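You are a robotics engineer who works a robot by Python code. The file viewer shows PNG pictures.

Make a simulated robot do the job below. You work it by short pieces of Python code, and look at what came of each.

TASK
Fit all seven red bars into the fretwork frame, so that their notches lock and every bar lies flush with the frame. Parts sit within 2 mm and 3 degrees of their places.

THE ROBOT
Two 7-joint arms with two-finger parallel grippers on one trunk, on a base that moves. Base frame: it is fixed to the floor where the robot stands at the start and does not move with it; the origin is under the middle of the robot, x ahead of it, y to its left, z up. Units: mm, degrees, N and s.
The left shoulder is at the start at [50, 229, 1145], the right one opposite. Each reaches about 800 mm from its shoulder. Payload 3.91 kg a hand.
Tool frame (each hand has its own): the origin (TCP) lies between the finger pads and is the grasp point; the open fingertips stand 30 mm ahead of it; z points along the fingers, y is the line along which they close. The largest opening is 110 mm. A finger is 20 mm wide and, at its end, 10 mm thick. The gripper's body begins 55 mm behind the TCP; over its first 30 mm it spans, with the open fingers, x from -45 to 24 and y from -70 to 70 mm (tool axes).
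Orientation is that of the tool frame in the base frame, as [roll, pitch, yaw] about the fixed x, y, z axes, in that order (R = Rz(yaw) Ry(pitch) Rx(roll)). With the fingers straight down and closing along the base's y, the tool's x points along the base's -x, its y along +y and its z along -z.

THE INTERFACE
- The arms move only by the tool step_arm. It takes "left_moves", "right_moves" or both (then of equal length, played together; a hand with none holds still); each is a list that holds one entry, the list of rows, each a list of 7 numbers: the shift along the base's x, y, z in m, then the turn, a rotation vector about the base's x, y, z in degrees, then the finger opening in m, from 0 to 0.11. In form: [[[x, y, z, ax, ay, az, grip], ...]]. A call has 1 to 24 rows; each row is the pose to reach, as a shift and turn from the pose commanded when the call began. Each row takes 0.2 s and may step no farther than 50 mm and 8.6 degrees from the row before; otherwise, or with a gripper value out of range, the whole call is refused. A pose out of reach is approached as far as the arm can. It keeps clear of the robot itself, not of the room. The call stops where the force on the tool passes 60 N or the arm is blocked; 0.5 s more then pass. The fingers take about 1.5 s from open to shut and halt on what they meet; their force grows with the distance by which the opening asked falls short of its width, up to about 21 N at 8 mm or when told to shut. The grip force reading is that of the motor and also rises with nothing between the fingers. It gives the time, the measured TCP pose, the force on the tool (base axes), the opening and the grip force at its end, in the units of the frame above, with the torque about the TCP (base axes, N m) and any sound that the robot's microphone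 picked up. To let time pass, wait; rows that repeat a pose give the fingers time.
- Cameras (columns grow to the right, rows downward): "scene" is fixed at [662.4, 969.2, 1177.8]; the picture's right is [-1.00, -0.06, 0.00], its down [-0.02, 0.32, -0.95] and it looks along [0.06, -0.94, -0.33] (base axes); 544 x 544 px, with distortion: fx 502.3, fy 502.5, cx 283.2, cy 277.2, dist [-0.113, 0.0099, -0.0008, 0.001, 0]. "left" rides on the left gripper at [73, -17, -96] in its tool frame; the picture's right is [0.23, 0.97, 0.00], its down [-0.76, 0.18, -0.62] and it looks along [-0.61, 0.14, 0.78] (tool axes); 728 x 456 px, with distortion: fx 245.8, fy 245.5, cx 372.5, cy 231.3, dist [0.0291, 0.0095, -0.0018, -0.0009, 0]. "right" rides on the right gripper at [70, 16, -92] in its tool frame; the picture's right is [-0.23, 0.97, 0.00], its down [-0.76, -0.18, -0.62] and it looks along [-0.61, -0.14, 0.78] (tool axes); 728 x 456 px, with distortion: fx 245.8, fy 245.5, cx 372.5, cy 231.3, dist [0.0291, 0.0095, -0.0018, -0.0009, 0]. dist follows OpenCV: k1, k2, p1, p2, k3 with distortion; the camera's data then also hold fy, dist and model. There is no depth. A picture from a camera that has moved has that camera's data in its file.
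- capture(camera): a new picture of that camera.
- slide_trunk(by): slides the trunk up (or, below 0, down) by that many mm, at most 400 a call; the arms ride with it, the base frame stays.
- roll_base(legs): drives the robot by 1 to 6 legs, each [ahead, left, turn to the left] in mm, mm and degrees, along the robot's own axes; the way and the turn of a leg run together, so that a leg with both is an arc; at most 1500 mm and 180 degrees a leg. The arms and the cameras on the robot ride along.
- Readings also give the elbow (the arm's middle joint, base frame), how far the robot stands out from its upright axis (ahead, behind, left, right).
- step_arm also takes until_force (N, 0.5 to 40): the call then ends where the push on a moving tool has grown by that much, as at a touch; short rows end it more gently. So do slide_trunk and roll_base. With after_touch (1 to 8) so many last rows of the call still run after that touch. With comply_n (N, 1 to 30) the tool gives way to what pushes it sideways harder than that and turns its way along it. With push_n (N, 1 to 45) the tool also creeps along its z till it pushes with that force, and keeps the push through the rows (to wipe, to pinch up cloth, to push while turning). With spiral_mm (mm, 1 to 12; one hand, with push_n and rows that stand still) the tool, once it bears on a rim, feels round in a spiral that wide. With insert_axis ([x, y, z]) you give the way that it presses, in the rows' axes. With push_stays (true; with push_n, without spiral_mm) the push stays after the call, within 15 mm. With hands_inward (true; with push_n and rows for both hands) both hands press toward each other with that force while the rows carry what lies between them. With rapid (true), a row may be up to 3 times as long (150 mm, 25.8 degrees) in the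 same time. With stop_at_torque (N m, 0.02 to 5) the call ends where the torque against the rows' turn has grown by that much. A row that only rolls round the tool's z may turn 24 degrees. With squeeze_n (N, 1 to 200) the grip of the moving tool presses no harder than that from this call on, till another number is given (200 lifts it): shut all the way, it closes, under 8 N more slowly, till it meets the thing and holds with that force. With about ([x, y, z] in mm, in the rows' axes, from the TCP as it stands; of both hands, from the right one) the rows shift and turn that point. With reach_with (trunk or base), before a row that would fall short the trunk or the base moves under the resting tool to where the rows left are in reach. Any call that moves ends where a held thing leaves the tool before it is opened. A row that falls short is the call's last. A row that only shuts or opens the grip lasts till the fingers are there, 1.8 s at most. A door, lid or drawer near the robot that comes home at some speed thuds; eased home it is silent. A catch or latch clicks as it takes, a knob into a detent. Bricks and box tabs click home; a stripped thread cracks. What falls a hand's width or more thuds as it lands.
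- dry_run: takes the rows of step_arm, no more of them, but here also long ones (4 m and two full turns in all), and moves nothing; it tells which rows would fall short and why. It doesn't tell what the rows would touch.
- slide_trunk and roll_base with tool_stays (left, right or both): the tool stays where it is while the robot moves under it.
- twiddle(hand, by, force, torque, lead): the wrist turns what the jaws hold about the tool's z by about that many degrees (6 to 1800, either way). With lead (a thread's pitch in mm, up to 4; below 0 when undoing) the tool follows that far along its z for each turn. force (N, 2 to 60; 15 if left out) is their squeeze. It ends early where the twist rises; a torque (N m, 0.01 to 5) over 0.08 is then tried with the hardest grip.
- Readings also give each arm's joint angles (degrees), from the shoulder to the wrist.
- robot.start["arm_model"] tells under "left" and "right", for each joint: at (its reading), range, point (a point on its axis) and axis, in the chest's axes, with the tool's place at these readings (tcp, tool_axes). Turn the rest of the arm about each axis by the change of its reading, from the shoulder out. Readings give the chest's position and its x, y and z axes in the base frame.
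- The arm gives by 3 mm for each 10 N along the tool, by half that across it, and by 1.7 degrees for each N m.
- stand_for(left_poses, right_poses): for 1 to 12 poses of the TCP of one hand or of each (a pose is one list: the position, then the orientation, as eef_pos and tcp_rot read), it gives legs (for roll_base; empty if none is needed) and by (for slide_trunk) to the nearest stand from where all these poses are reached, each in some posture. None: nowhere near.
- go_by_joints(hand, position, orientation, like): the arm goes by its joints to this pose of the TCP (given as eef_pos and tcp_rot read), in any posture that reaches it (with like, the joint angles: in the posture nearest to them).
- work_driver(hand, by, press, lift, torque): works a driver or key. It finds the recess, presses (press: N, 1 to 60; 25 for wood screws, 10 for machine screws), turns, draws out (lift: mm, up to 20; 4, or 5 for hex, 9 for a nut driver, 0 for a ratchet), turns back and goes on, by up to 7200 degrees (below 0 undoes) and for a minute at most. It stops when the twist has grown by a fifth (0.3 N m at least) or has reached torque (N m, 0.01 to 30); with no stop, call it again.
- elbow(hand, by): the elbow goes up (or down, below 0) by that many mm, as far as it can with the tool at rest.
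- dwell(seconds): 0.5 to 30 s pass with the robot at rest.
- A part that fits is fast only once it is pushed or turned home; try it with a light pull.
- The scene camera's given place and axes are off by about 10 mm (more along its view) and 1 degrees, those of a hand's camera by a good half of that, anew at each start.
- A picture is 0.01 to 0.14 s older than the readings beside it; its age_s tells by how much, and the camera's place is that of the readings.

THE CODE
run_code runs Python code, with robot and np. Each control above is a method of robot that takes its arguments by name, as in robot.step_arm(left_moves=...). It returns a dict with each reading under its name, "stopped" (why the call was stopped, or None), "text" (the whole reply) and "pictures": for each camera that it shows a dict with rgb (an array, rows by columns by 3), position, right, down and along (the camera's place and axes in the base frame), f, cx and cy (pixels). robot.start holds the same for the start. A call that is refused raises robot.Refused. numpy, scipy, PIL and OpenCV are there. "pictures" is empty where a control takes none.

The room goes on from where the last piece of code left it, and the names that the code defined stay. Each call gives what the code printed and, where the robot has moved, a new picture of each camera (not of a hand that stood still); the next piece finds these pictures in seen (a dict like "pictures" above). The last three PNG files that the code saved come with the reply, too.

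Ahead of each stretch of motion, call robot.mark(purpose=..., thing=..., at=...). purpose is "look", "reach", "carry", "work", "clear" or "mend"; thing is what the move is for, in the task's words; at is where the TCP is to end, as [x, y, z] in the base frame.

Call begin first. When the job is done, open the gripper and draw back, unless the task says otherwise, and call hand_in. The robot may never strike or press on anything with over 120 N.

Request:
begin()

```text
The code runs in /workdir/runs/start0.
clock: 0.0
left_eef_pos: [424.0, 205.0, 1039.2]
left_tcp_rot: [-180.0, 0.0, 180.0]
left_contact_force: [0.9, 0.0, 0.6]
left_wrist_torque: [0.02, 0.02, 0.01]
left_finger_gap: 109.9
left_gripper_force: 0.1
left_joint angles: [78.3, 45.5, -59.1, 109.7, 89.7, -113.9, 62.0]
left_elbow: [278.1, 438.1, 1108.0]
right_eef_pos: [262.5, -385.4, 1040.2]
right_tcp_rot: [180.0, 0.0, -179.9]
right_contact_force: [0.5, -0.3, 0.8]
right_wrist_torque: [-0.03, 0.01, -0.01]
right_finger_gap: 110.0
right_gripper_force: 0.1
right_joint angles: [54.9, 105.6, -40.2, 133.5, -72.7, 95.1, -147.4]
right_elbow: [-1.1, -531.7, 1196.7]
trunk travel left (down, up): [-365.0, 138.0]
robot x, y, heading: [-1.5, -1.6, -0.0]
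stands out: [470.0, 295.0, 509.0, 599.0]
chest position: [-1.0, 0.8, 1144.4]
chest axes: [[1.0, 0.0, 0.0], [0.0, 1.0, 0.0], [0.0, 0.0, 1.0]]
at 0 s; pictures: scene, right, left
```

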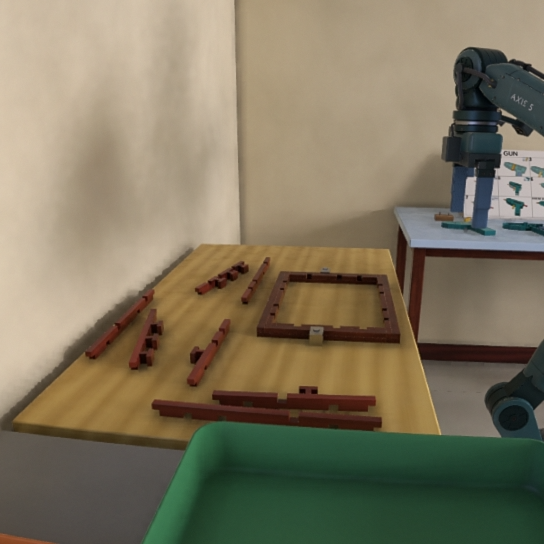

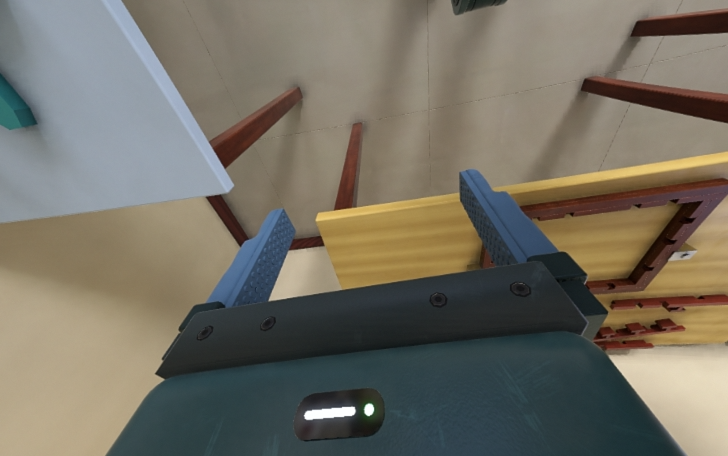

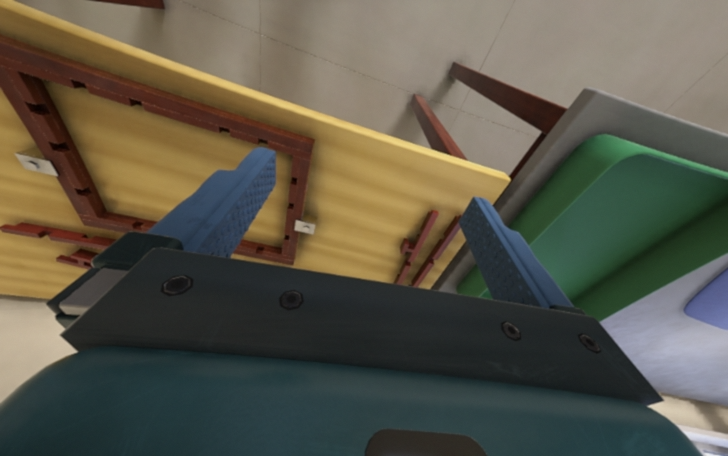

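```python
from PIL import Image
import cv2, json
print(robot.start.keys())
for k,p in robot.start['pictures'].items():
    print(k,{a:b for a,b in p.items() if a!='rgb'})
    Image.fromarray(p['rgb']).save(f'start_{k}.png')
print(robot.start['arm_model'])
im=Image.fromarray(robot.start['pictures']['scene']['rgb'])
im.crop((70,235,420,445)).resize((1400,840),Image.LANCZOS).save('c.png')
```

```text
dict_keys(['stopped', 'text', 'clock', 'left_eef_pos', 'left_tcp_rot', 'left_contact_force', 'left_wrist_torque', 'left_finger_gap', 'left_gripper_force', 'left_joint angles', 'left_elbow', 'right_eef_pos', 'right_tcp_rot', 'right_contact_force', 'right_wrist_torque', 'right_finger_gap', 'right_gripper_force', 'right_joint angles', 'right_elbow', 'trunk travel left (down, up)', 'robot x, y, heading', 'stands out', 'chest position', 'chest axes', 'pictures', 'arm_model'])
scene {'position': array([ 662.4,  969.2, 1177.8]), 'right': array([-0.9979, -0.0642,  0.    ]), 'down': array([-0.0209,  0.3247, -0.9456]), 'along': array([ 0.0607, -0.9436, -0.3254]), 'f': 502.3, 'cx': 283.2, 'cy': 277.2, 'fy': 502.5, 'dist': array([-0.113 ,  0.0099, -0.0008,  0.001 ,  0.    ]), 'model': 'radial', 'age_s': 0.082}
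right {'position': array([ 192.6, -370.2, 1132.1]), 'right': array([2.272e-01, 9.738e-01, 6.000e-04]), 'down': array([ 0.7617, -0.1781,  0.623 ]), 'along': array([ 0.6068, -0.1411, -0.7822]), 'f': 245.8, 'cx': 372.5, 'cy': 231.3, 'fy': 245.5, 'dist': array([ 0.0291,  0.0095, -0.0018, -0.0009,  0.    ]), 'model': 'radial', 'age_s': 0.039}
left {'position': array([ 351.3,  187.5, 1135.5]), 'right': array([-2.274e-01,  9.738e-01,  8.000e-04]), 'down': array([0.7614, 0.1772, 0.6236]), 'along': array([ 0.607 ,  0.1424, -0.7818]), 'f': 245.8, 'cx': 372.5, 'cy': 231.3, 'fy': 245.5, 'dist': array([ 0.0291,  0.0095, -0.0018, -0.0009,  0.    ]), 'model': 'radial', 'age_s': 0.033}
{'left': {'at': [78.34, 45.51, -59.11, 109.74, 89.69, -113.87, 62.0], 'range': [[-66.0, 170.0], [-23.0, 147.0], [-147.0, 147.0], [2.0, 144.0], [-164.0, 164.0], [-115.0, 115.0], [-172.0, 172.0]], 'point': [[50.0, 164.6, 0.0], [50.0, 229.0, 0.0], [113.8, 295.3, -13.2], [276.8, 438.1, -36.3], [335.8, 370.0, 2.4], [423.5, 205.4, 85.0], [423.5, 205.4, 30.0]], 'axis': [[0.0, -1.0, 0.0], [0.2021, 0.0, 0.9794], [-0.6863, -0.7134, 0.1417], [0.1853, -0.3598, -0.9144], [-0.4301, 0.807, -0.4047], [-0.8826, -0.4702, 0.0003], [0.0002, 0.0002, 1.0]], 'slides': [False, False, False, False, False, False, False], 'tcp': [423.5, 205.3, -105.0], 'tool_axes': [[-1.0, -0.0008, 0.0002], [-0.0008, 1.0, -0.0002], [-0.0002, -0.0002, -1.0]]}, 'right': {'at': [54.92, 105.6, -40.2, 133.47, -72.69, 95.05, -147.41], 'range': [[-66.0, 170.0], [-23.0, 147.0], [-147.0, 147.0], [2.0, 144.0], [-164.0, 164.0], [-115.0, 115.0], [-172.0, 172.0]], 'point': [[50.0, -164.6, 0.0], [50.0, -229.0, 0.0], [29.5, -318.6, 14.4], [0.7, -531.0, 53.3], [91.1, -495.9, 67.6], [262.3, -386.4, 85.6], [262.3, -386.4, 30.6]], 'axis': [[0.0, -1.0, 0.0], [-0.5747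, 0.0, -0.8184], [-0.2201, -0.9632, 0.1546], [-0.2311, 0.2054, 0.951], [0.8392, 0.5366, 0.088], [-0.5387, 0.8425, -0.0001], [0.0, -0.0001, -1.0]], 'slides': [False, False, False, False, False, False, False], 'tcp': [262.3, -386.5, -104.4], 'tool_axes': [[-1.0, 0.0, 0.0], [0.0, 1.0, -0.0001], [0.0, -0.0001, -1.0]]}}
at 0 s; pictures: start_right.png, start_left.png, c.png
```

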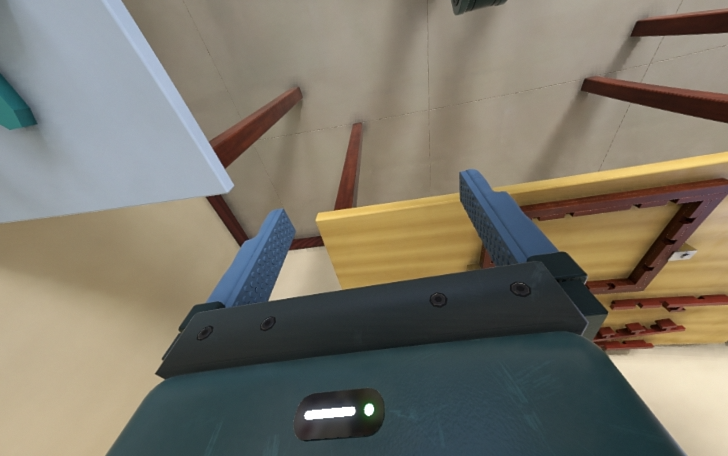

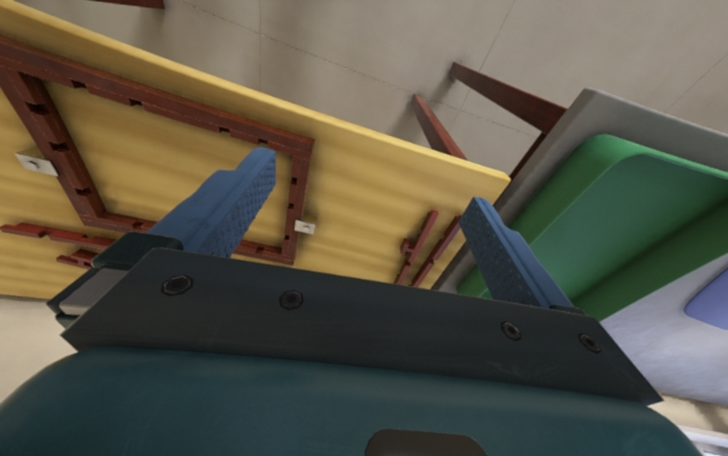

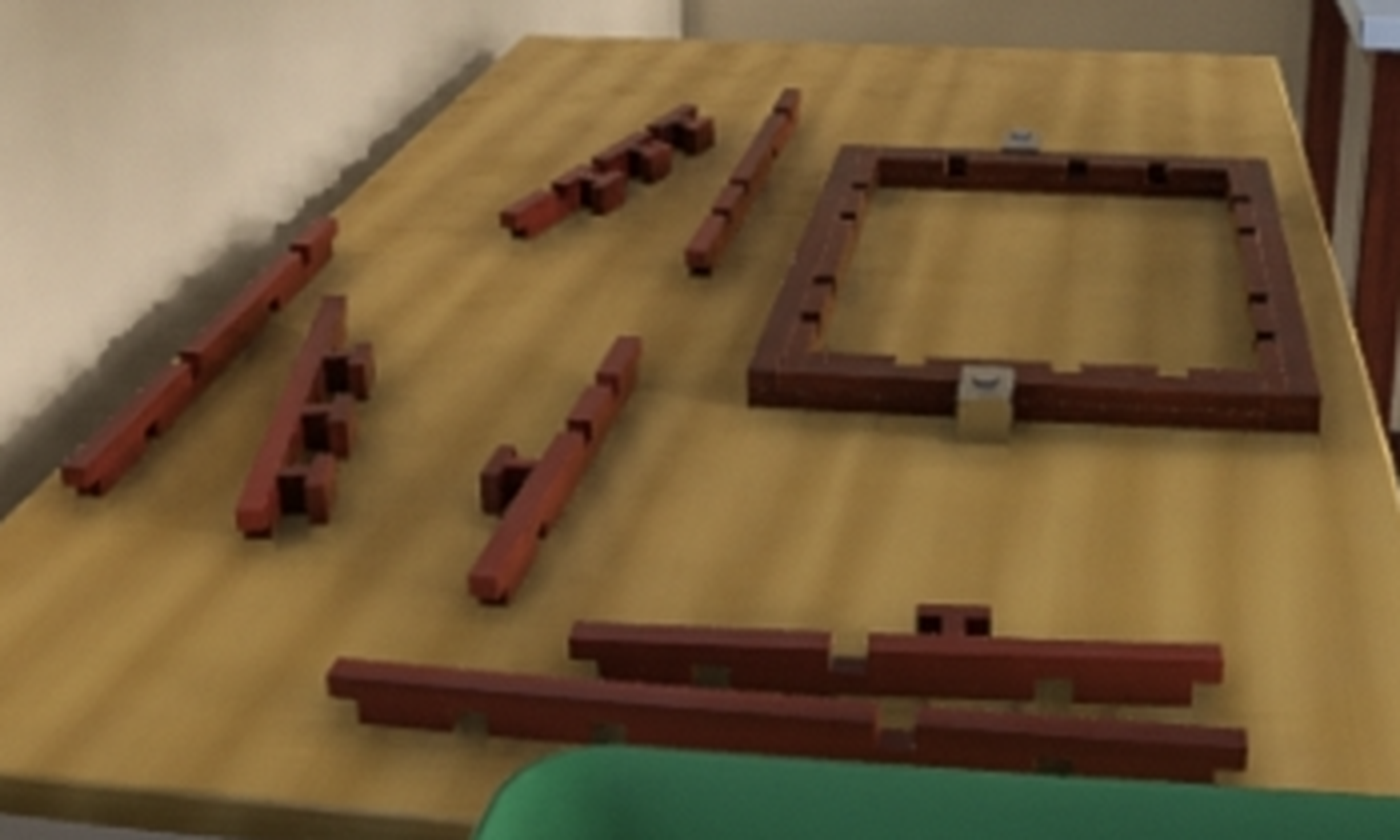

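```python
import time
from scipy.spatial.transform import Rotation as Rot
from scipy.optimize import least_squares
def cap(cam,n=6):
    ps=[robot.capture(camera=cam)['pictures'][cam] for i in range(n)]
    p=dict(ps[-1]); p['avg']=np.mean([q['rgb'].astype(float) for q in ps],0); p['rgb']=np.clip(p['avg']+.5,0,255).astype(np.uint8)
    return p
def KD(p): return np.array([[p['f'],0,p['cx']],[0,p['fy'],p['cy']],[0,0,1.]]),np.array(p['dist'],float)
def Rc(p):
    R=np.array([p['right'],p['down'],p['along']],float); u,s,vt=np.linalg.svd(R); return u@vt
def ray(p,uv):
    K,D=KD(p); q=cv2.undistortPointsIter(np.array(uv,float).reshape(-1,1,2),K,D,None,None,(3,50,1e-9)).reshape(-1,2)
    d=np.c_[q,np.ones(len(q))]@Rc(p); return d/np.linalg.norm(d,axis=1)[:,None]
def onz(p,uv,z):
    d=ray(p,uv); o=np.array(p['position']); return o+d*((z-o[2])/d[:,2])[:,None]
def proj(p,X):
    X=np.array(X,float).reshape(-1,3); c=(X-p['position'])@Rc(p).T
    x=c[:,0]/c[:,2]; y=c[:,1]/c[:,2]; k1,k2,p1,p2,k3=p['dist']; r=x*x+y*y; m=1+k1*r+k2*r*r+k3*r**3
    return np.c_[p['f']*(x*m+2*p1*x*y+p2*(r+2*x*x))+p['cx'],p['fy']*(y*m+p1*(r+2*y*y)+2*p2*x*y)+p['cy']]
def tri(obs):
    A=np.zeros((3,3));b=np.zeros(3)
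    for p,uv in obs:
        d=ray(p,uv)[0]; M=np.eye(3)-np.outer(d,d);A+=M;b+=M@p['position']
    X=np.linalg.solve(A,b); return X,[np.round(proj(p,X)[0]-uv,1) for p,uv in obs]
def crop(p,box,s,name,gamma=0.7,ticks=True,pts=None):
    a=p['avg'] if 'avg' in p else p['rgb'].astype(float)
    x0,y0,x1,y1=box
    a=(np.clip(a[y0:y1,x0:x1]/255,0,1)**gamma*255).astype(np.float32)
    a=np.ascontiguousarray(np.clip(cv2.resize(a,None,fx=s,fy=s,interpolation=cv2.INTER_CUBIC),0,255).astype(np.uint8))
    if ticks:
        st=10 if s>=4 else 20 if s>=3 else 50
        for x in range((x0//st+1)*st,x1,st):
            X=int((x-x0+.5)*s); cv2.line(a,(X,0),(X,8),(255,255,255),1); cv2.putText(a,str(x),(X-12,20),0,.4,(255,255,255),1)
        for y in range((y0//st+1)*st,y1,st):
            Y=int((y-y0+.5)*s); cv2.line(a,(0,Y),(8,Y),(255,255,255),1); cv2.putText(a,str(y),(10,Y+4),0,.4,(255,255,255),1)
    if pts is not None:
        for u,v in pts: cv2.circle(a,(int((u-x0+.5)*s),int((v-y0+.5)*s)),2,(0,255,255),-1)
    if name: Image.fromarray(a).save(name)
    return a
S0=cap('scene',16);L0=cap('left',8);R0=cap('right',8)
crop(S0,(245,255,415,355),8,'a.png');crop(L0,(0,20,330,290),4,'b.png');crop(R0,(470,150,728,360),5,'c.png')
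```

```text
at 0 s; pictures: a.png, b.png, c.png
```

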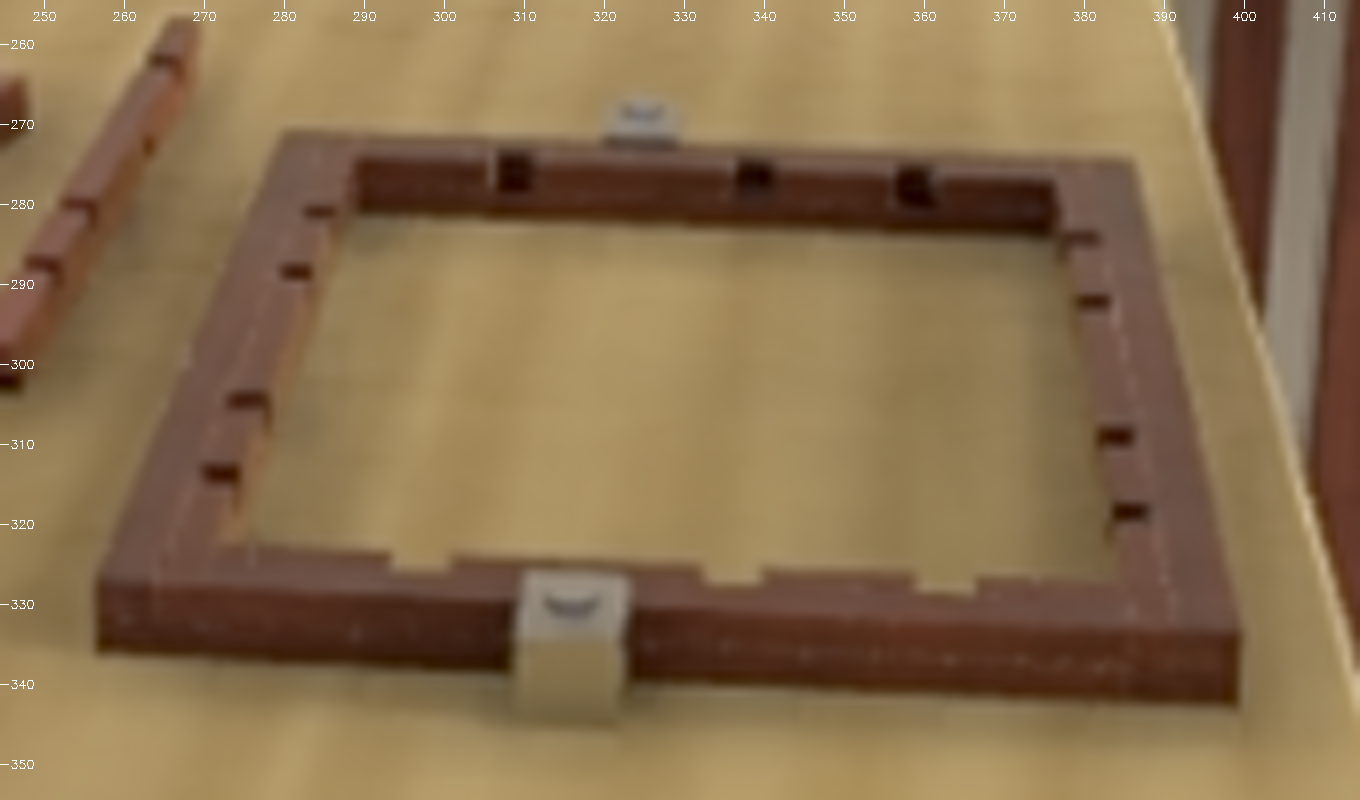

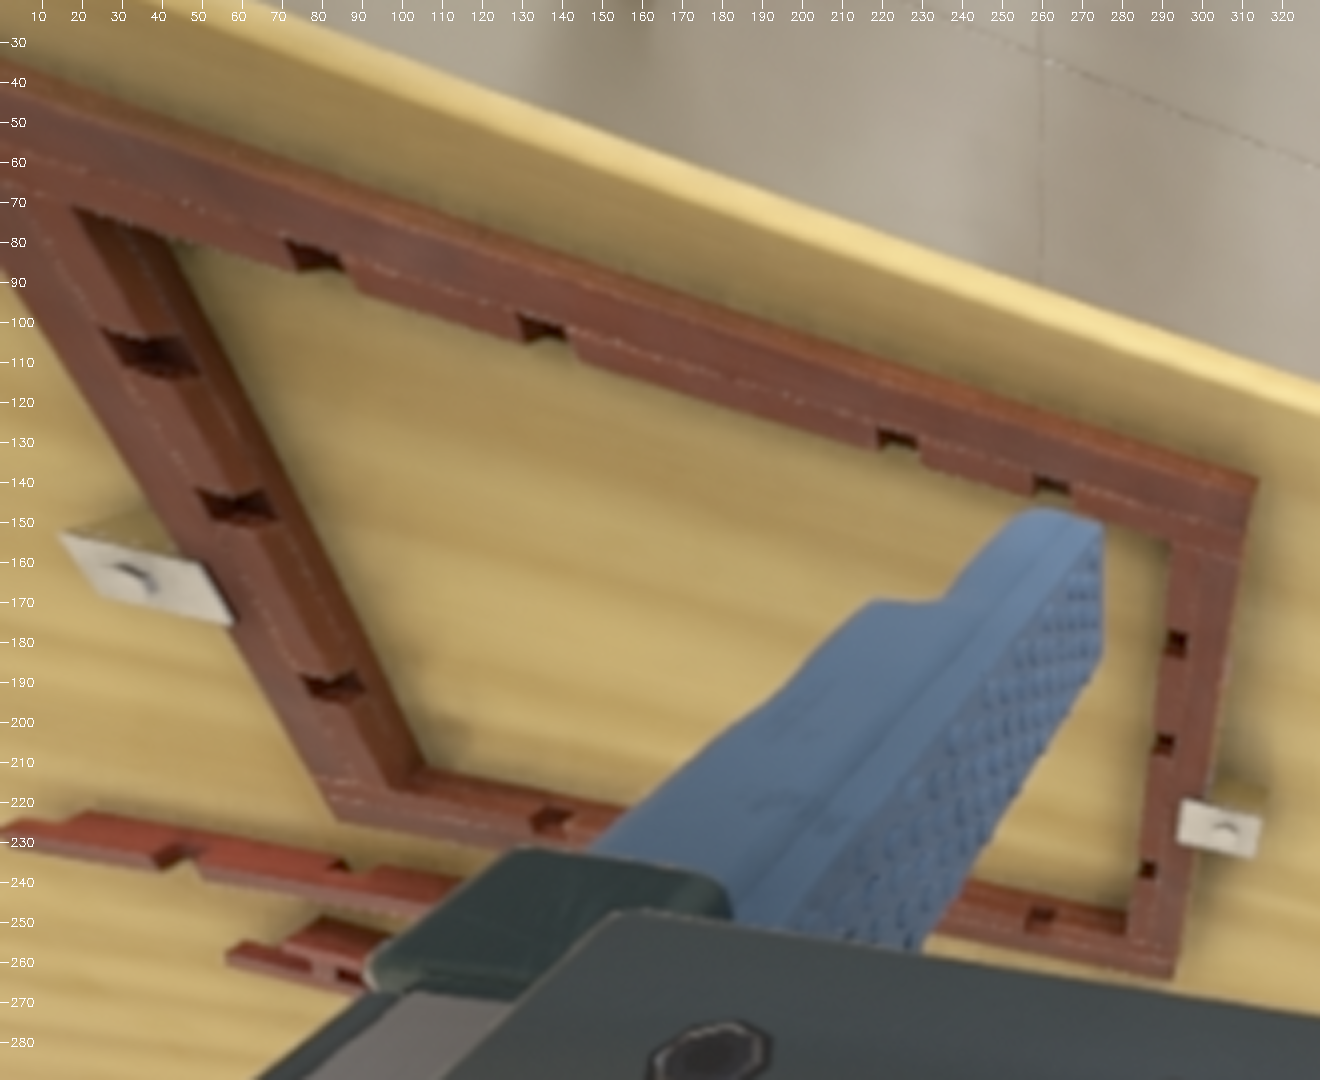

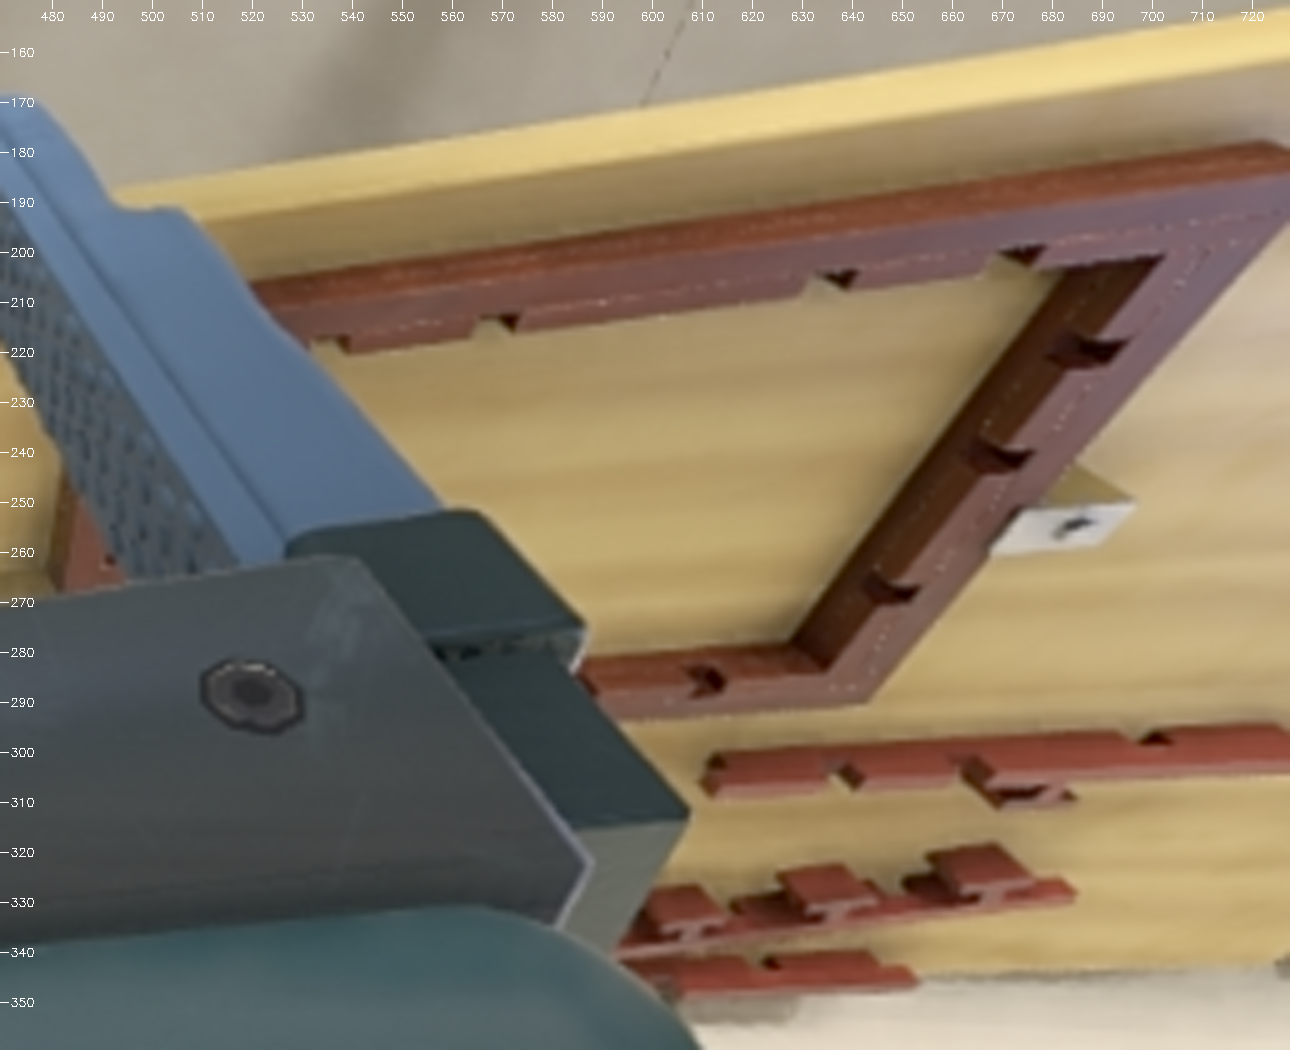

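```python
for n,o in dict(
 opp=[(S0,(256.5,326.7)),(L0,(292.5,264)),(R0,(643.5,290))],
 opm=[(S0,(280,270.7)),(L0,(83.5,224.5))],
 omp=[(S0,(399.3,333.3)),(L0,(313,141))],
 imm=[(S0,(376.3,277.2)),(L0,(17.5,71))],
 ipm=[(S0,(289,274.2)),(L0,(97,216))],
 imp=[(S0,(384.5,327.3)),(L0,(292,155)),(R0,(703,200))],
 ipp=[(S0,(271.5,322.7)),(L0,(281,252.5)),(R0,(635,283.5))]).items():
    print(n,*tri(o))
crop(S0,(75,280,245,395),8,'a.png');crop(S0,(185,248,285,312),13,'b.png');crop(S0,(145,378,390,438),6,'c.png')
```

```text
opp [765.69510141 106.07772767 773.95601221] [array([1.6, 2.9]), array([-2.1,  2.9]), array([ 0.7, -0.4])]
opm [ 746.76697529 -255.80030986  768.01798814] [array([1. , 1.8]), array([-2.6,  2.6])]
omp [495.66868877 128.92656737 779.51389708] [array([4.3, 2.5]), array([-3. ,  5.6])]
imm [ 502.83682989 -210.55209453  770.9878138 ] [array([2.1, 2. ]), array([-3.6,  4.8])]
ipm [ 721.47530983 -227.30365119  768.04868663] [array([1.3, 2.1]), array([-2.8,  3. ])]
imp [524.56678044  96.09108287 775.09783439] [array([0.9, 2.7]), array([-4.8,  4.1]), array([ 5.2, -2.8])]
ipp [738.90180312  82.15345067 772.64134021] [array([1.7, 2.7]), array([-2.2,  3.3]), array([ 0.4, -0.7])]
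at 0 s; pictures: a.png, b.png, c.png
```

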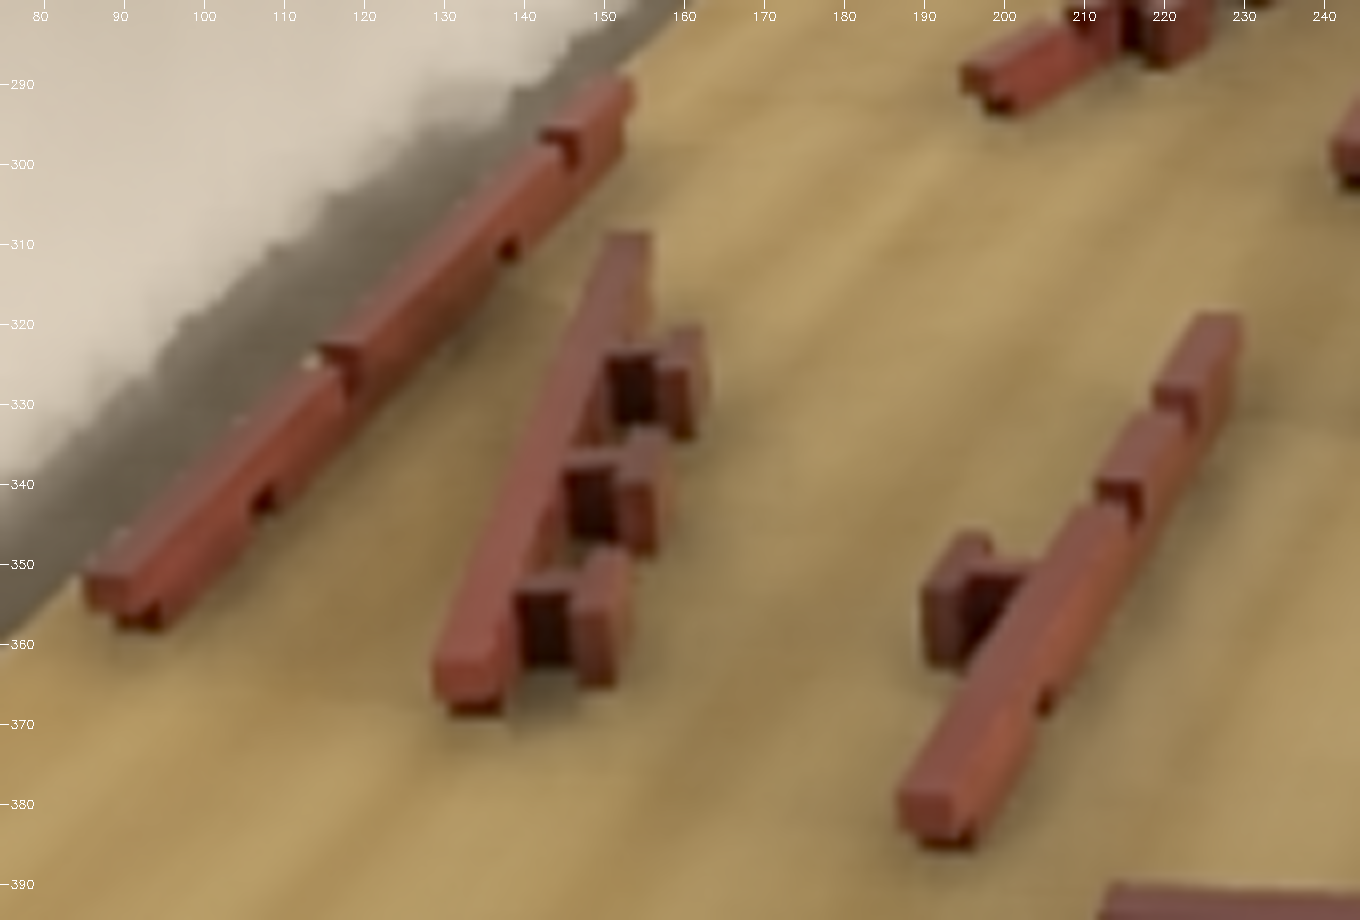

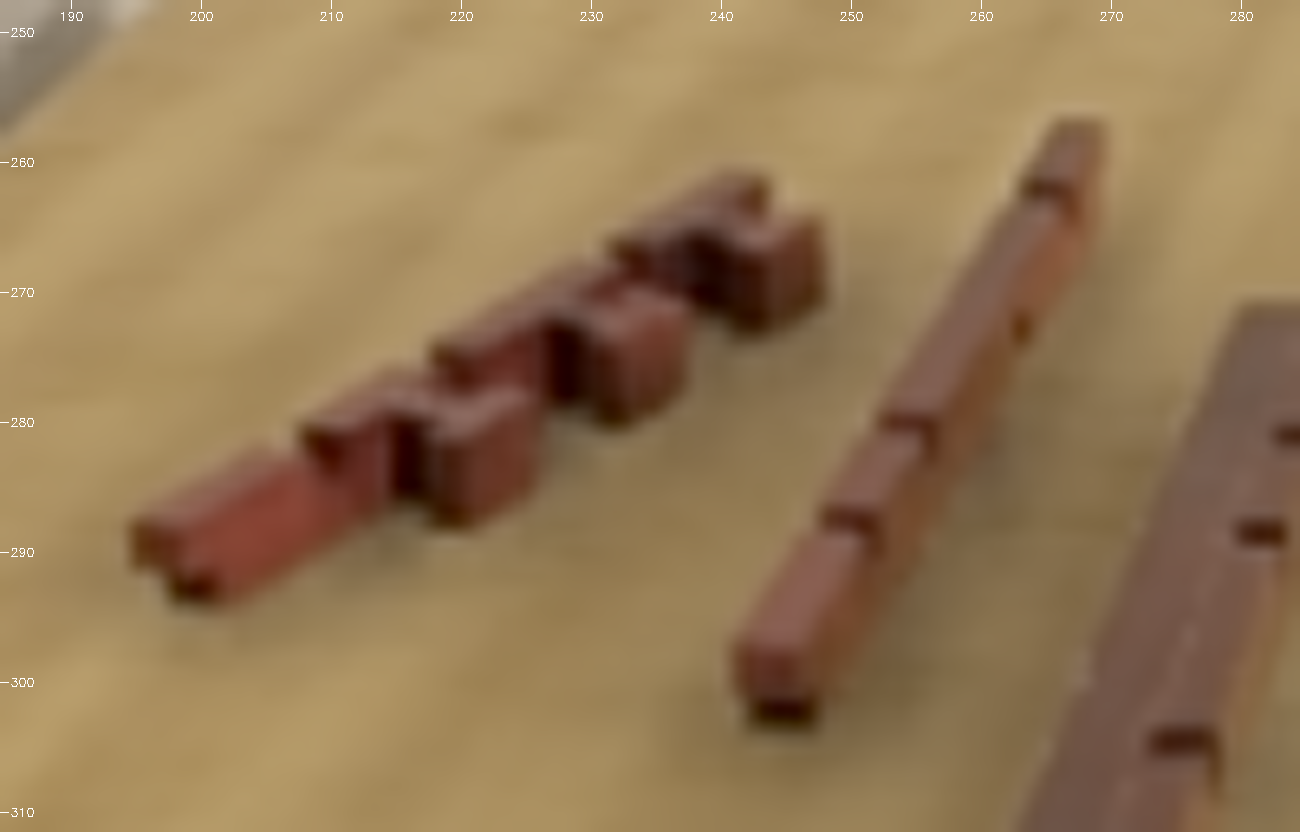

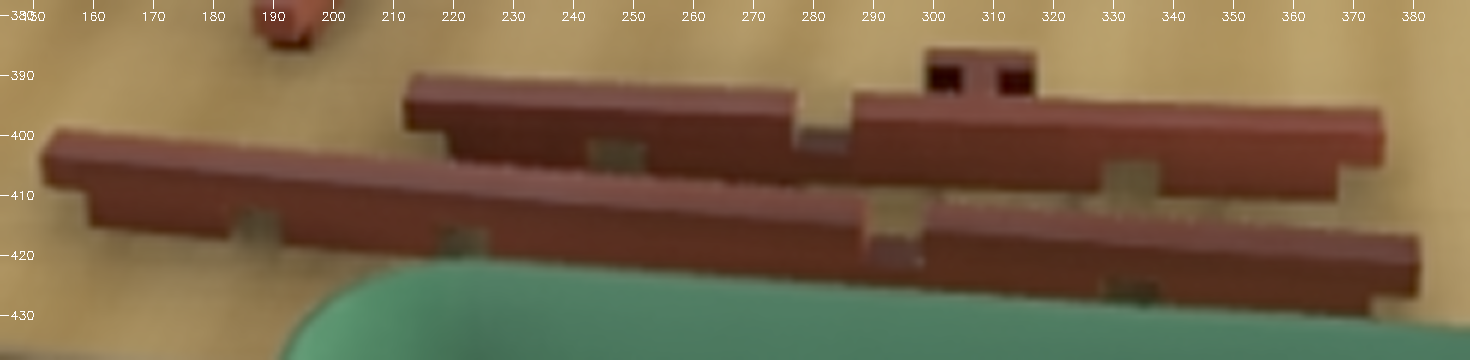

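```python
np.set_printoptions(precision=1,suppress=True,linewidth=150)
Z=772
def along(name,ends,pts):
    E=onz(S0,ends,Z); d=E[1]-E[0]; Ln=np.linalg.norm(d); d/=Ln
    print(name,'ends',E[0,:2],E[1,:2],'mid',E.mean(0)[:2],'len %.0f ang %.1f'%(Ln,np.degrees(np.arctan2(d[1],d[0]))),[(t,round(float((onz(S0,uv,z)[0]-E[0])@d))) for t,uv,z in pts])
print('x+ side',onz(S0,[(272,312.5),(275.3,303.5),(281.5,287.5),(284.3,280)],Z))
print('x- side',onz(S0,[(385.5,317.5),(383.7,308),(381,291.2),(379.5,283.2)],Z))
print('y- side',onz(S0,[(308.5,274.5),(338.7,275.5),(358.7,276.3)],Z))
print('y+ side',onz(S0,[(297,324.7),(336,326.3),(362.5,327.5)],Z))
along('LA',[(244,298),(267.5,256.6)],[('u',(250,286.7),Z),('u',(254.7,279.3),Z),('d',(263,272),Z-9),('u',(265,261.3),Z)])
along('LB',[(88,351),(151.5,289)],[('d',(108,340.3),Z-9),('u',(117.5,322.5),Z),('d',(138.3,309.3),Z-9),('u',(144.5,295.7),Z)])
along('LC',[(152.3,400.3),(380.5,418)],[('d',(187,412),Z-9),('d',(221.7,415),Z-9),('u',(293.3,411.5),Z),('d',(333,423.7),Z-9)])
along('S1',[(196.7,288),(241.7,260.7)],[('u',(210.5,280.5),Z),('T',(216,279),Z),('u',(220.3,274),Z),('T',(228,272),Z),('u',(233.5,266),Z),('T',(239,265.5),Z)])
along('S2',[(190.5,378.5),(227,318.7)],[('d',(205,366),Z-9),('T',(201,351),Z),('u',(214.7,339.7),Z),('u',(221.7,328.2),Z)])
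along('S3',[(212.5,391),(374.5,397)],[('d',(247.3,400.7),Z-9),('u',(281.7,393.7),Z),('T',(307.7,391),Z),('d',(332.7,404),Z-9)])
along('S4',[(132.5,361.5),(153,308.4)],[('T',(142,353),Z),('T',(148,337.5),Z),('T',(153,324),Z)])
print('table',onz(S0,[(201,244),(388.5,249),(436,420),(12,425)],755))
```

```text
x+ side [[ 746.8   17.1  772. ]
 [ 743.9  -32.7  772. ]
 [ 737.3 -133.4  772. ]
 [ 734.1 -186.8  772. ]]
x- side [[ 515.7   29.   772. ]
 [ 513.1  -21.4  772. ]
 [ 506.8 -123.   772. ]
 [ 503.9 -178.1  772. ]]
y- side [[ 675.8 -232.6  772. ]
 [ 599.9 -229.6  772. ]
 [ 550.1 -226.6  772. ]]
y+ side [[693.   74.6 772. ]
 [617.3  77.4 772. ]
 [566.4  80.1 772. ]]
LA ends [815.8 -60.6] [ 793.7 -382.8] mid [ 804.8 -221.7] len 323 ang -93.9 [('u', 74), ('u', 127), ('d', 212), ('u', 278)]
LB ends [1056.5  214.4] [1040.6 -102.9] mid [1048.5   55.8] len 318 ang -92.9 [('d', 63), ('u', 124), ('d', 216), ('u', 274)]
LC ends [893.8 357.2] [566. 379.] mid [729.9 368.1] len 329 ang 176.2 [('d', 55), ('d', 106), ('u', 207), ('d', 264)]
S1 ends [ 935.6 -116.9] [ 860.9 -339.3] mid [ 898.2 -228.1] len 235 ang -108.6 [('u', 59), ('T', 74), ('u', 112), ('T', 133), ('u', 184), ('T', 193)]
S2 ends [852.4 290.9] [834.2  54.9] mid [843.3 172.9] len 237 ang -94.4 [('d', 58), ('T', 93), ('u', 140), ('u', 191)]
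S3 ends [810.6 324.5] [568.9 325.8] mid [689.7 325.1] len 242 ang 179.7 [('d', 54), ('u', 104), ('T', 143), ('d', 180)]
S4 ends [963.6 244.5] [1000.4   12.9] mid [982.  128.7] len 234 ang -81.0 [('T', 30), ('T', 92), ('T', 153)]
table [[1026.2 -567.2  755. ]
 [ 432.  -546.5  755. ]
 [ 482.7  356.3  755. ]
 [1086.9  416.8  755. ]]
at 0 s; pictures: none, as the robot has not moved
```

```python
for n,h,p in [('S1','right',[898,-228,790,180,0,90]),('LA','right',[805,-222,790,180,0,90]),('S2','left',[843,173,790,180,0,90]),('LB','left',[1048,56,790,180,0,90]),('LB','right',[1048,56,790,180,0,-90]),('S3','left',[690,325,790,180,0,180]),('S4','left',[982,129,790,180,0,90])]:
    try:
        r=robot.stand_for(**{h+'_poses':[p]}); print(n,h,r['text'])
    except Exception as e: print(n,e)
crop(S0,(380,20,544,460),3,'a.png');crop(R0,(0,0,728,300),2,'b.png');crop(L0,(0,0,728,330),2,'c.png')
```

```text
S1 right legs: [[225.0, 0.0, 0.0], [0.0, 0.0, 60.0]]
by: -100.0
LA right legs: [[300.0, 0.0, 0.0]]
by: -100.0
S2 left legs: [[300.0, -75.0, 0.0]]
by: -100.0
LB left legs: [[300.0, 75.0, 0.0], [0.0, 0.0, -90.0]]
by: -300.0
LB right legs: [[300.0, 0.0, 0.0], [0.0, 0.0, 90.0]]
by: -300.0
S3 left legs: [[225.0, 0.0, 0.0]]
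by: 0.0
S4 left legs: [[300.0, 75.0, 0.0], [0.0, 0.0, -90.0]]
by: -300.0
at 0 s; pictures: scene, a.png, b.png, c.png
```

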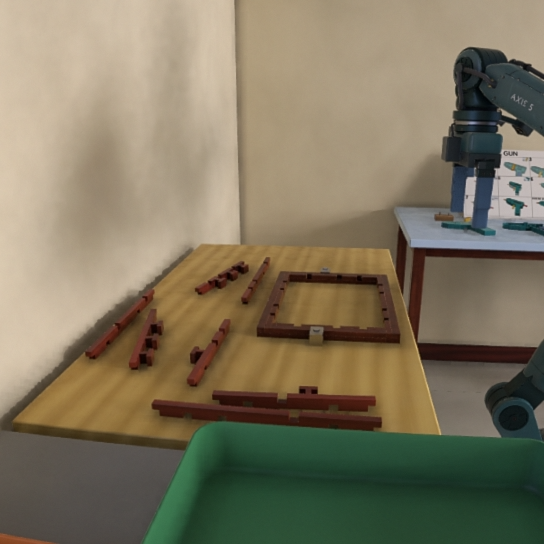

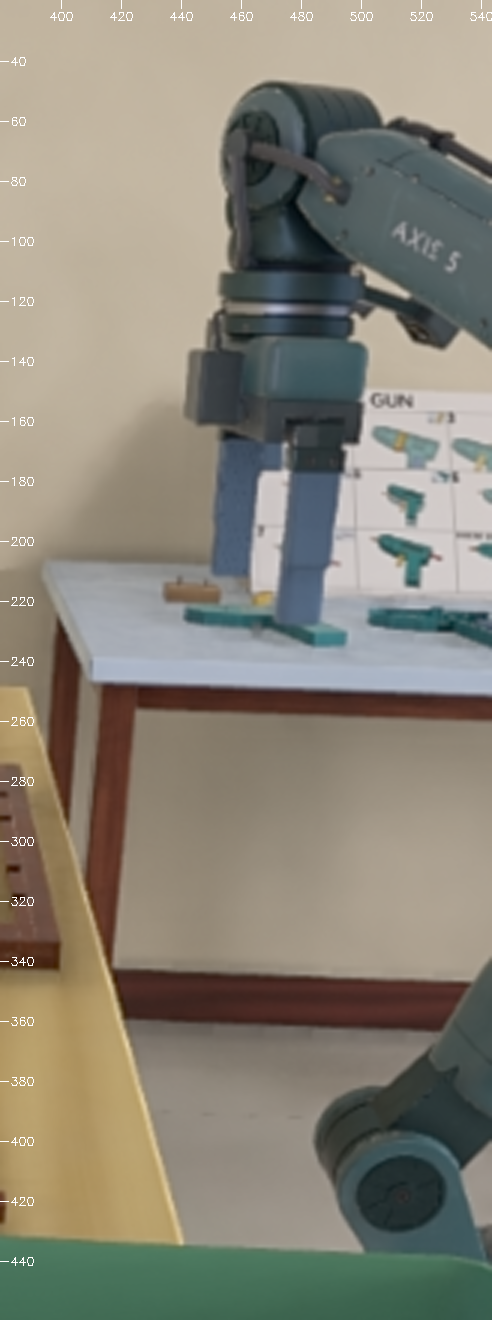

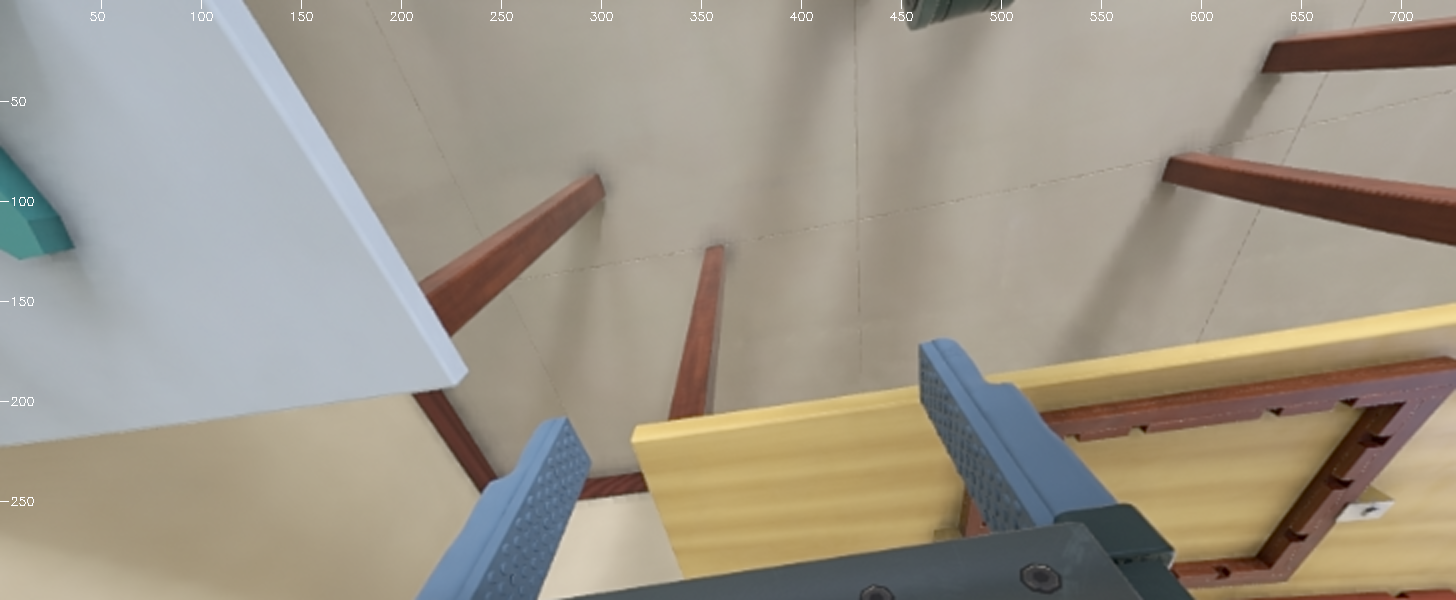

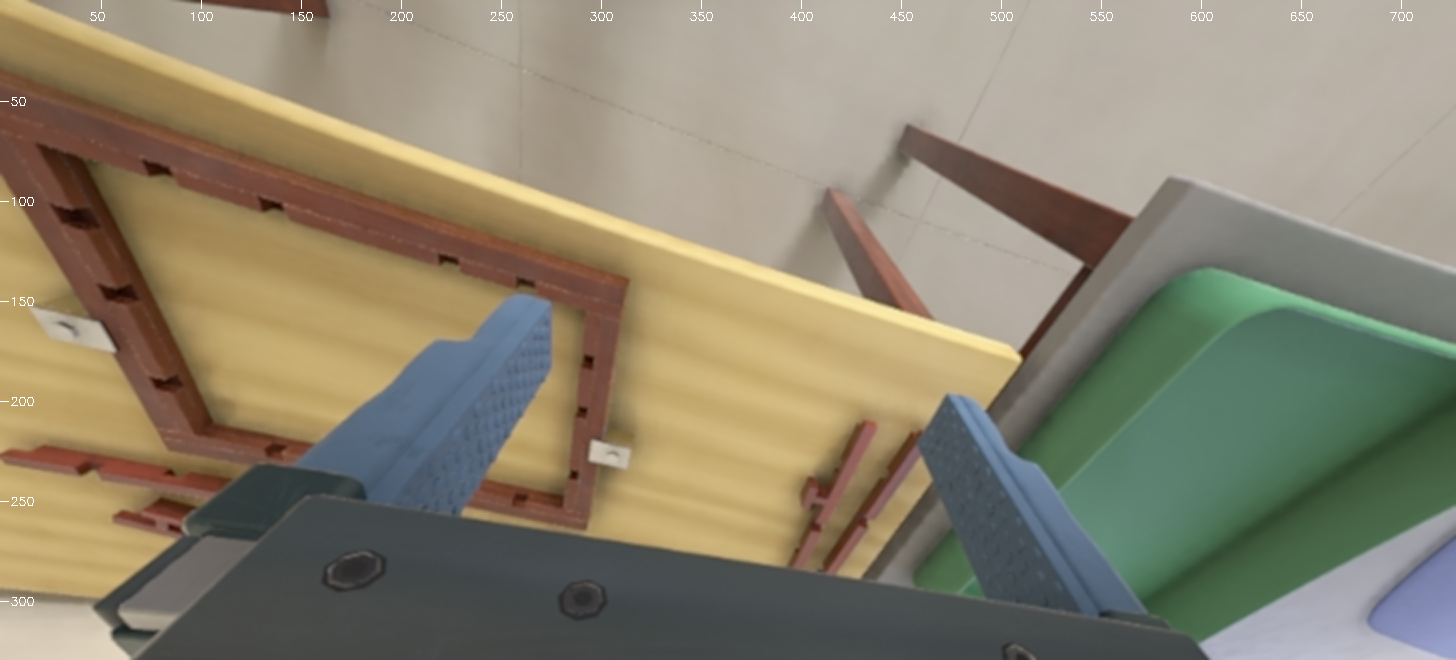

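```python
def ony(p,uv,y):
    d=ray(p,uv); o=np.array(p['position']); return o+d*((y-o[1])/d[:,1])[:,None]
print('knee c',ony(S0,[(513,418)],75),'front',ony(S0,[(491,415)],75),ony(S0,[(484,398)],-75))
print('thigh front far',ony(S0,[(523,371),(543,340)],-60),ony(S0,[(523,371),(543,340)],0))
print('legs',onz(R0,[(357,123),(588,84),(637,27),(299,88)],0),onz(L0,[(415,94),(453,63),(163,7)],0))
print('table edge',onz(R0,[(319,220),(450,200),(727,161)],755),onz(L0,[(30,20),(300,114),(509,179)],755))
print('grey',onz(L0,[(590,90)],755),tri([(S0,(409.5,243)),(R0,(226,193))]))
AM=robot.start['arm_model']
def fk(h,q,full=False):
    m=AM[h]; R=np.eye(3); t=np.zeros(3); P=[]
    for i in range(7):
        a=np.array(m['axis'][i]); a=a/np.linalg.norm(a); p=np.array(m['point'][i]); P.append(R@p+t)
        Ri=Rot.from_rotvec(a*np.radians(q[i]-m['at'][i])).as_matrix()
        t=t+R@(p-Ri@p); R=R@Ri
    out=(R@np.array(m['tcp'])+t,R@np.array(m['tool_axes']).T)
    return out+(np.array(P),) if full else out
def ik(h,pos,Rm,q0,w=0.002):
    rg=np.array(AM[h]['range']); mid=rg.mean(1); half=(rg[:,1]-rg[:,0])/2
    def f(q):
        p,R=fk(h,q); return np.r_[p-pos,200*Rot.from_matrix(R@Rm.T).as_rotvec(),w*(q-q0),0.3*((q-mid)/half)**6]
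    s=least_squares(f,np.clip(q0,rg[:,0]+.1,rg[:,1]-.1),bounds=(rg[:,0],rg[:,1]),max_nfev=60)
    return s.x,np.linalg.norm(s.fun[:6])
def RD(psi): # fingers down, turned by psi about z from the start orientation
    return Rot.from_euler('xyz',[180,0,180+psi],degrees=True).as_matrix()
for h,s in [('left',1),('right',-1)]:
  for x in [350,450,550,600,640]:
    for psi in [-90,0,90]:
        q,e=ik(h,np.array([x,s*200,-290]),RD(psi),np.array(AM[h]['at'])); print(h,x,psi,q,round(e,1))
```

```text
knee c [[238.2  75.  568.3]] front [[286.3  75.  575.2]] [[247.8 -75.  522.2]]
thigh front far [[172.7 -60.  605.4]
 [139.9 -60.  685.4]] [[201.3   0.  638.8]
 [170.4   0.  714.1]]
legs [[ 471.1 -503.3    0. ]
 [ 551.   406.8    0. ]
 [ 413.1  503.6    0. ]
 [ 295.  -693.1    0. ]] [[ 500.6  400.5    0. ]
 [ 373.5  505.9    0. ]
 [ 468.8 -493.2    0. ]]
table edge [[ 435.6 -530.4  755. ]
 [ 447.3 -288.   755. ]
 [ 476.4  110.   755. ]] [[ 443.2 -177.7  755. ]
 [ 462.4  108.   755. ]
 [ 485.6  454.6  755. ]]
grey [[349.1 483.  755. ]] (array([ 346.9, -670.8,  744.6]), [array([-0.7, -0.6]), array([ 0.1, -1.8])])
left 350 -90 [ 64.5  55.3 -81.9 124.9  70.8 -87.5 -21. ] 0.0
left 350 0 [ 63.4  55.3 -80.7 124.9  70.5 -88.1  68.8] 0.0
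left 350 90 [ 44.3  50.9 -58.5 124.9  64.  -99.7 153.9] 0.0
left 450 -90 [ 72.4  46.  -85.4 102.4  76.4 -84.7 -33.5] 0.0
left 450 0 [ 68.2  45.6 -79.9 102.4  74.  -87.7  55.8] 0.0
left 450 90 [ 55.3  42.5 -62.8 102.4  66.1 -97.1 142.4] 0.0
left 550 -90 [ 74.9  33.  -83.6  74.1  78.3 -84.7 -49. ] 0.0
left 550 0 [ 72.   32.6 -78.7  74.2  75.1 -87.2  40.4] 0.0
left 550 90 [ 67.2  31.5 -70.4  74.2  69.5 -91.3 129.1] 0.0
left 600 -90 [ 75.8  23.7 -81.4  54.8  77.7 -84.8 -59.3] 0.0
left 600 0 [ 73.6  23.4 -76.6  54.9  73.9 -86.8  30.2] 0.0
left 600 90 [ 73.3  23.3 -75.7  54.9  73.2 -87.2 120.1] 0.0
left 640 -90 [ 77.8  11.9 -79.9  30.3  77.5 -83.5 -71.9] 0.0
left 640 0 [ 76.5  11.7 -74.9  30.4  72.8 -84.7  17.8] 0.0
left 640 90 [ 76.7  11.7 -75.5  30.4  73.4 -84.6 107.8] 0.0
right 350 -90 [  58.2   54.6  -74.7  124.9 -111.1   91.1  -22.4] 0.0
right 350 0 [  58.4   54.6  -75.   124.9 -111.    90.9 -112.3] 0.0
right 350 90 [ 117.7   33.4 -147.   130.3 -106.4   47.1 -172. ] 31.0
right 450 -90 [  59.9   44.   -68.9  102.4 -110.9   93.7  -36.3] 0.0
right 450 0 [  64.6   45.   -75.1  102.4 -108.    90.3 -125. ] 0.0
right 450 90 [ 115.8   27.6 -147.   116.2 -106.5   42.6 -172. ] 63.3
right 550 -90 [  66.5   31.2  -69.2   74.1 -111.3   92.   -51.1] 0.0
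right 550 0 [  69.9   32.2  -75.1   74.2 -107.3   89.  -140.1] 0.0
right 550 90 [ 111.8   23.  -147.   101.  -108.4   37.2 -172. ] 95.6
right 600 -90 [  74.    23.4  -77.5   54.8 -105.4   86.4  -59.7] 0.0
right 600 0 [ -66.   147.    37.9   86.9  -64.5   42.6 -143.1] 82.2
right 600 90 [ -66.   147.    31.5  101.9 -118.7   27.  -172. ] 126.0
right 640 -90 [-66.  147.   37.9  83.9 -63.1  40.5 -56.1] 106.8
right 640 0 [ -66.   147.    37.9   83.9  -63.1   40.5 -146.1] 106.8
right 640 90 [ -66.   147.    30.8   98.2 -120.5   23.  -172. ] 145.3
at 0 s; pictures: none, as the robot has not moved
```

```python
crop(R0,(195,180,345,270),8,'a.png')
print(onz(R0,[(293,240),(322,236.5),(222,196),(248,239)],0))
print(onz(R0,[(293,249),(322,246),(208,197),(242,244)],90))
print(ony(S0,[(236,5),(240.5,240)],-1400))
print(onz(S0,[(421,359),(500,362)],0))
print('floor lines',onz(R0,[(262,139),(430,109),(580,79),(725,45)],0),onz(R0,[(428,20),(429,170)],0))
```

```text
[[ 1027.4 -1056.9     0. ]
 [ 1041.   -877.4     0. ]
 [  663.7 -1285.2     0. ]
 [  959.5 -1313.2     0. ]]
[[ 1024.1 -1031.     90. ]
 [ 1039.9  -861.8    90. ]
 [  616.9 -1279.8    90. ]
 [  924.3 -1289.9    90. ]]
[[ 1022.  -1400.   1611.8]
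 [ 1024.9 -1400.    549.2]]
[[  125.  -1253.3     0. ]
 [ -262.7 -1236.      0. ]]
floor lines [[ 442.6 -936.6    0. ]
 [ 488.4 -191.1    0. ]
 [ 525.1  372.8    0. ]
 [ 551.   797.3    0. ]] [[ 210.9 -177.4    0. ]
 [ 760.  -217.7    0. ]]
at 0 s; pictures: a.png
```

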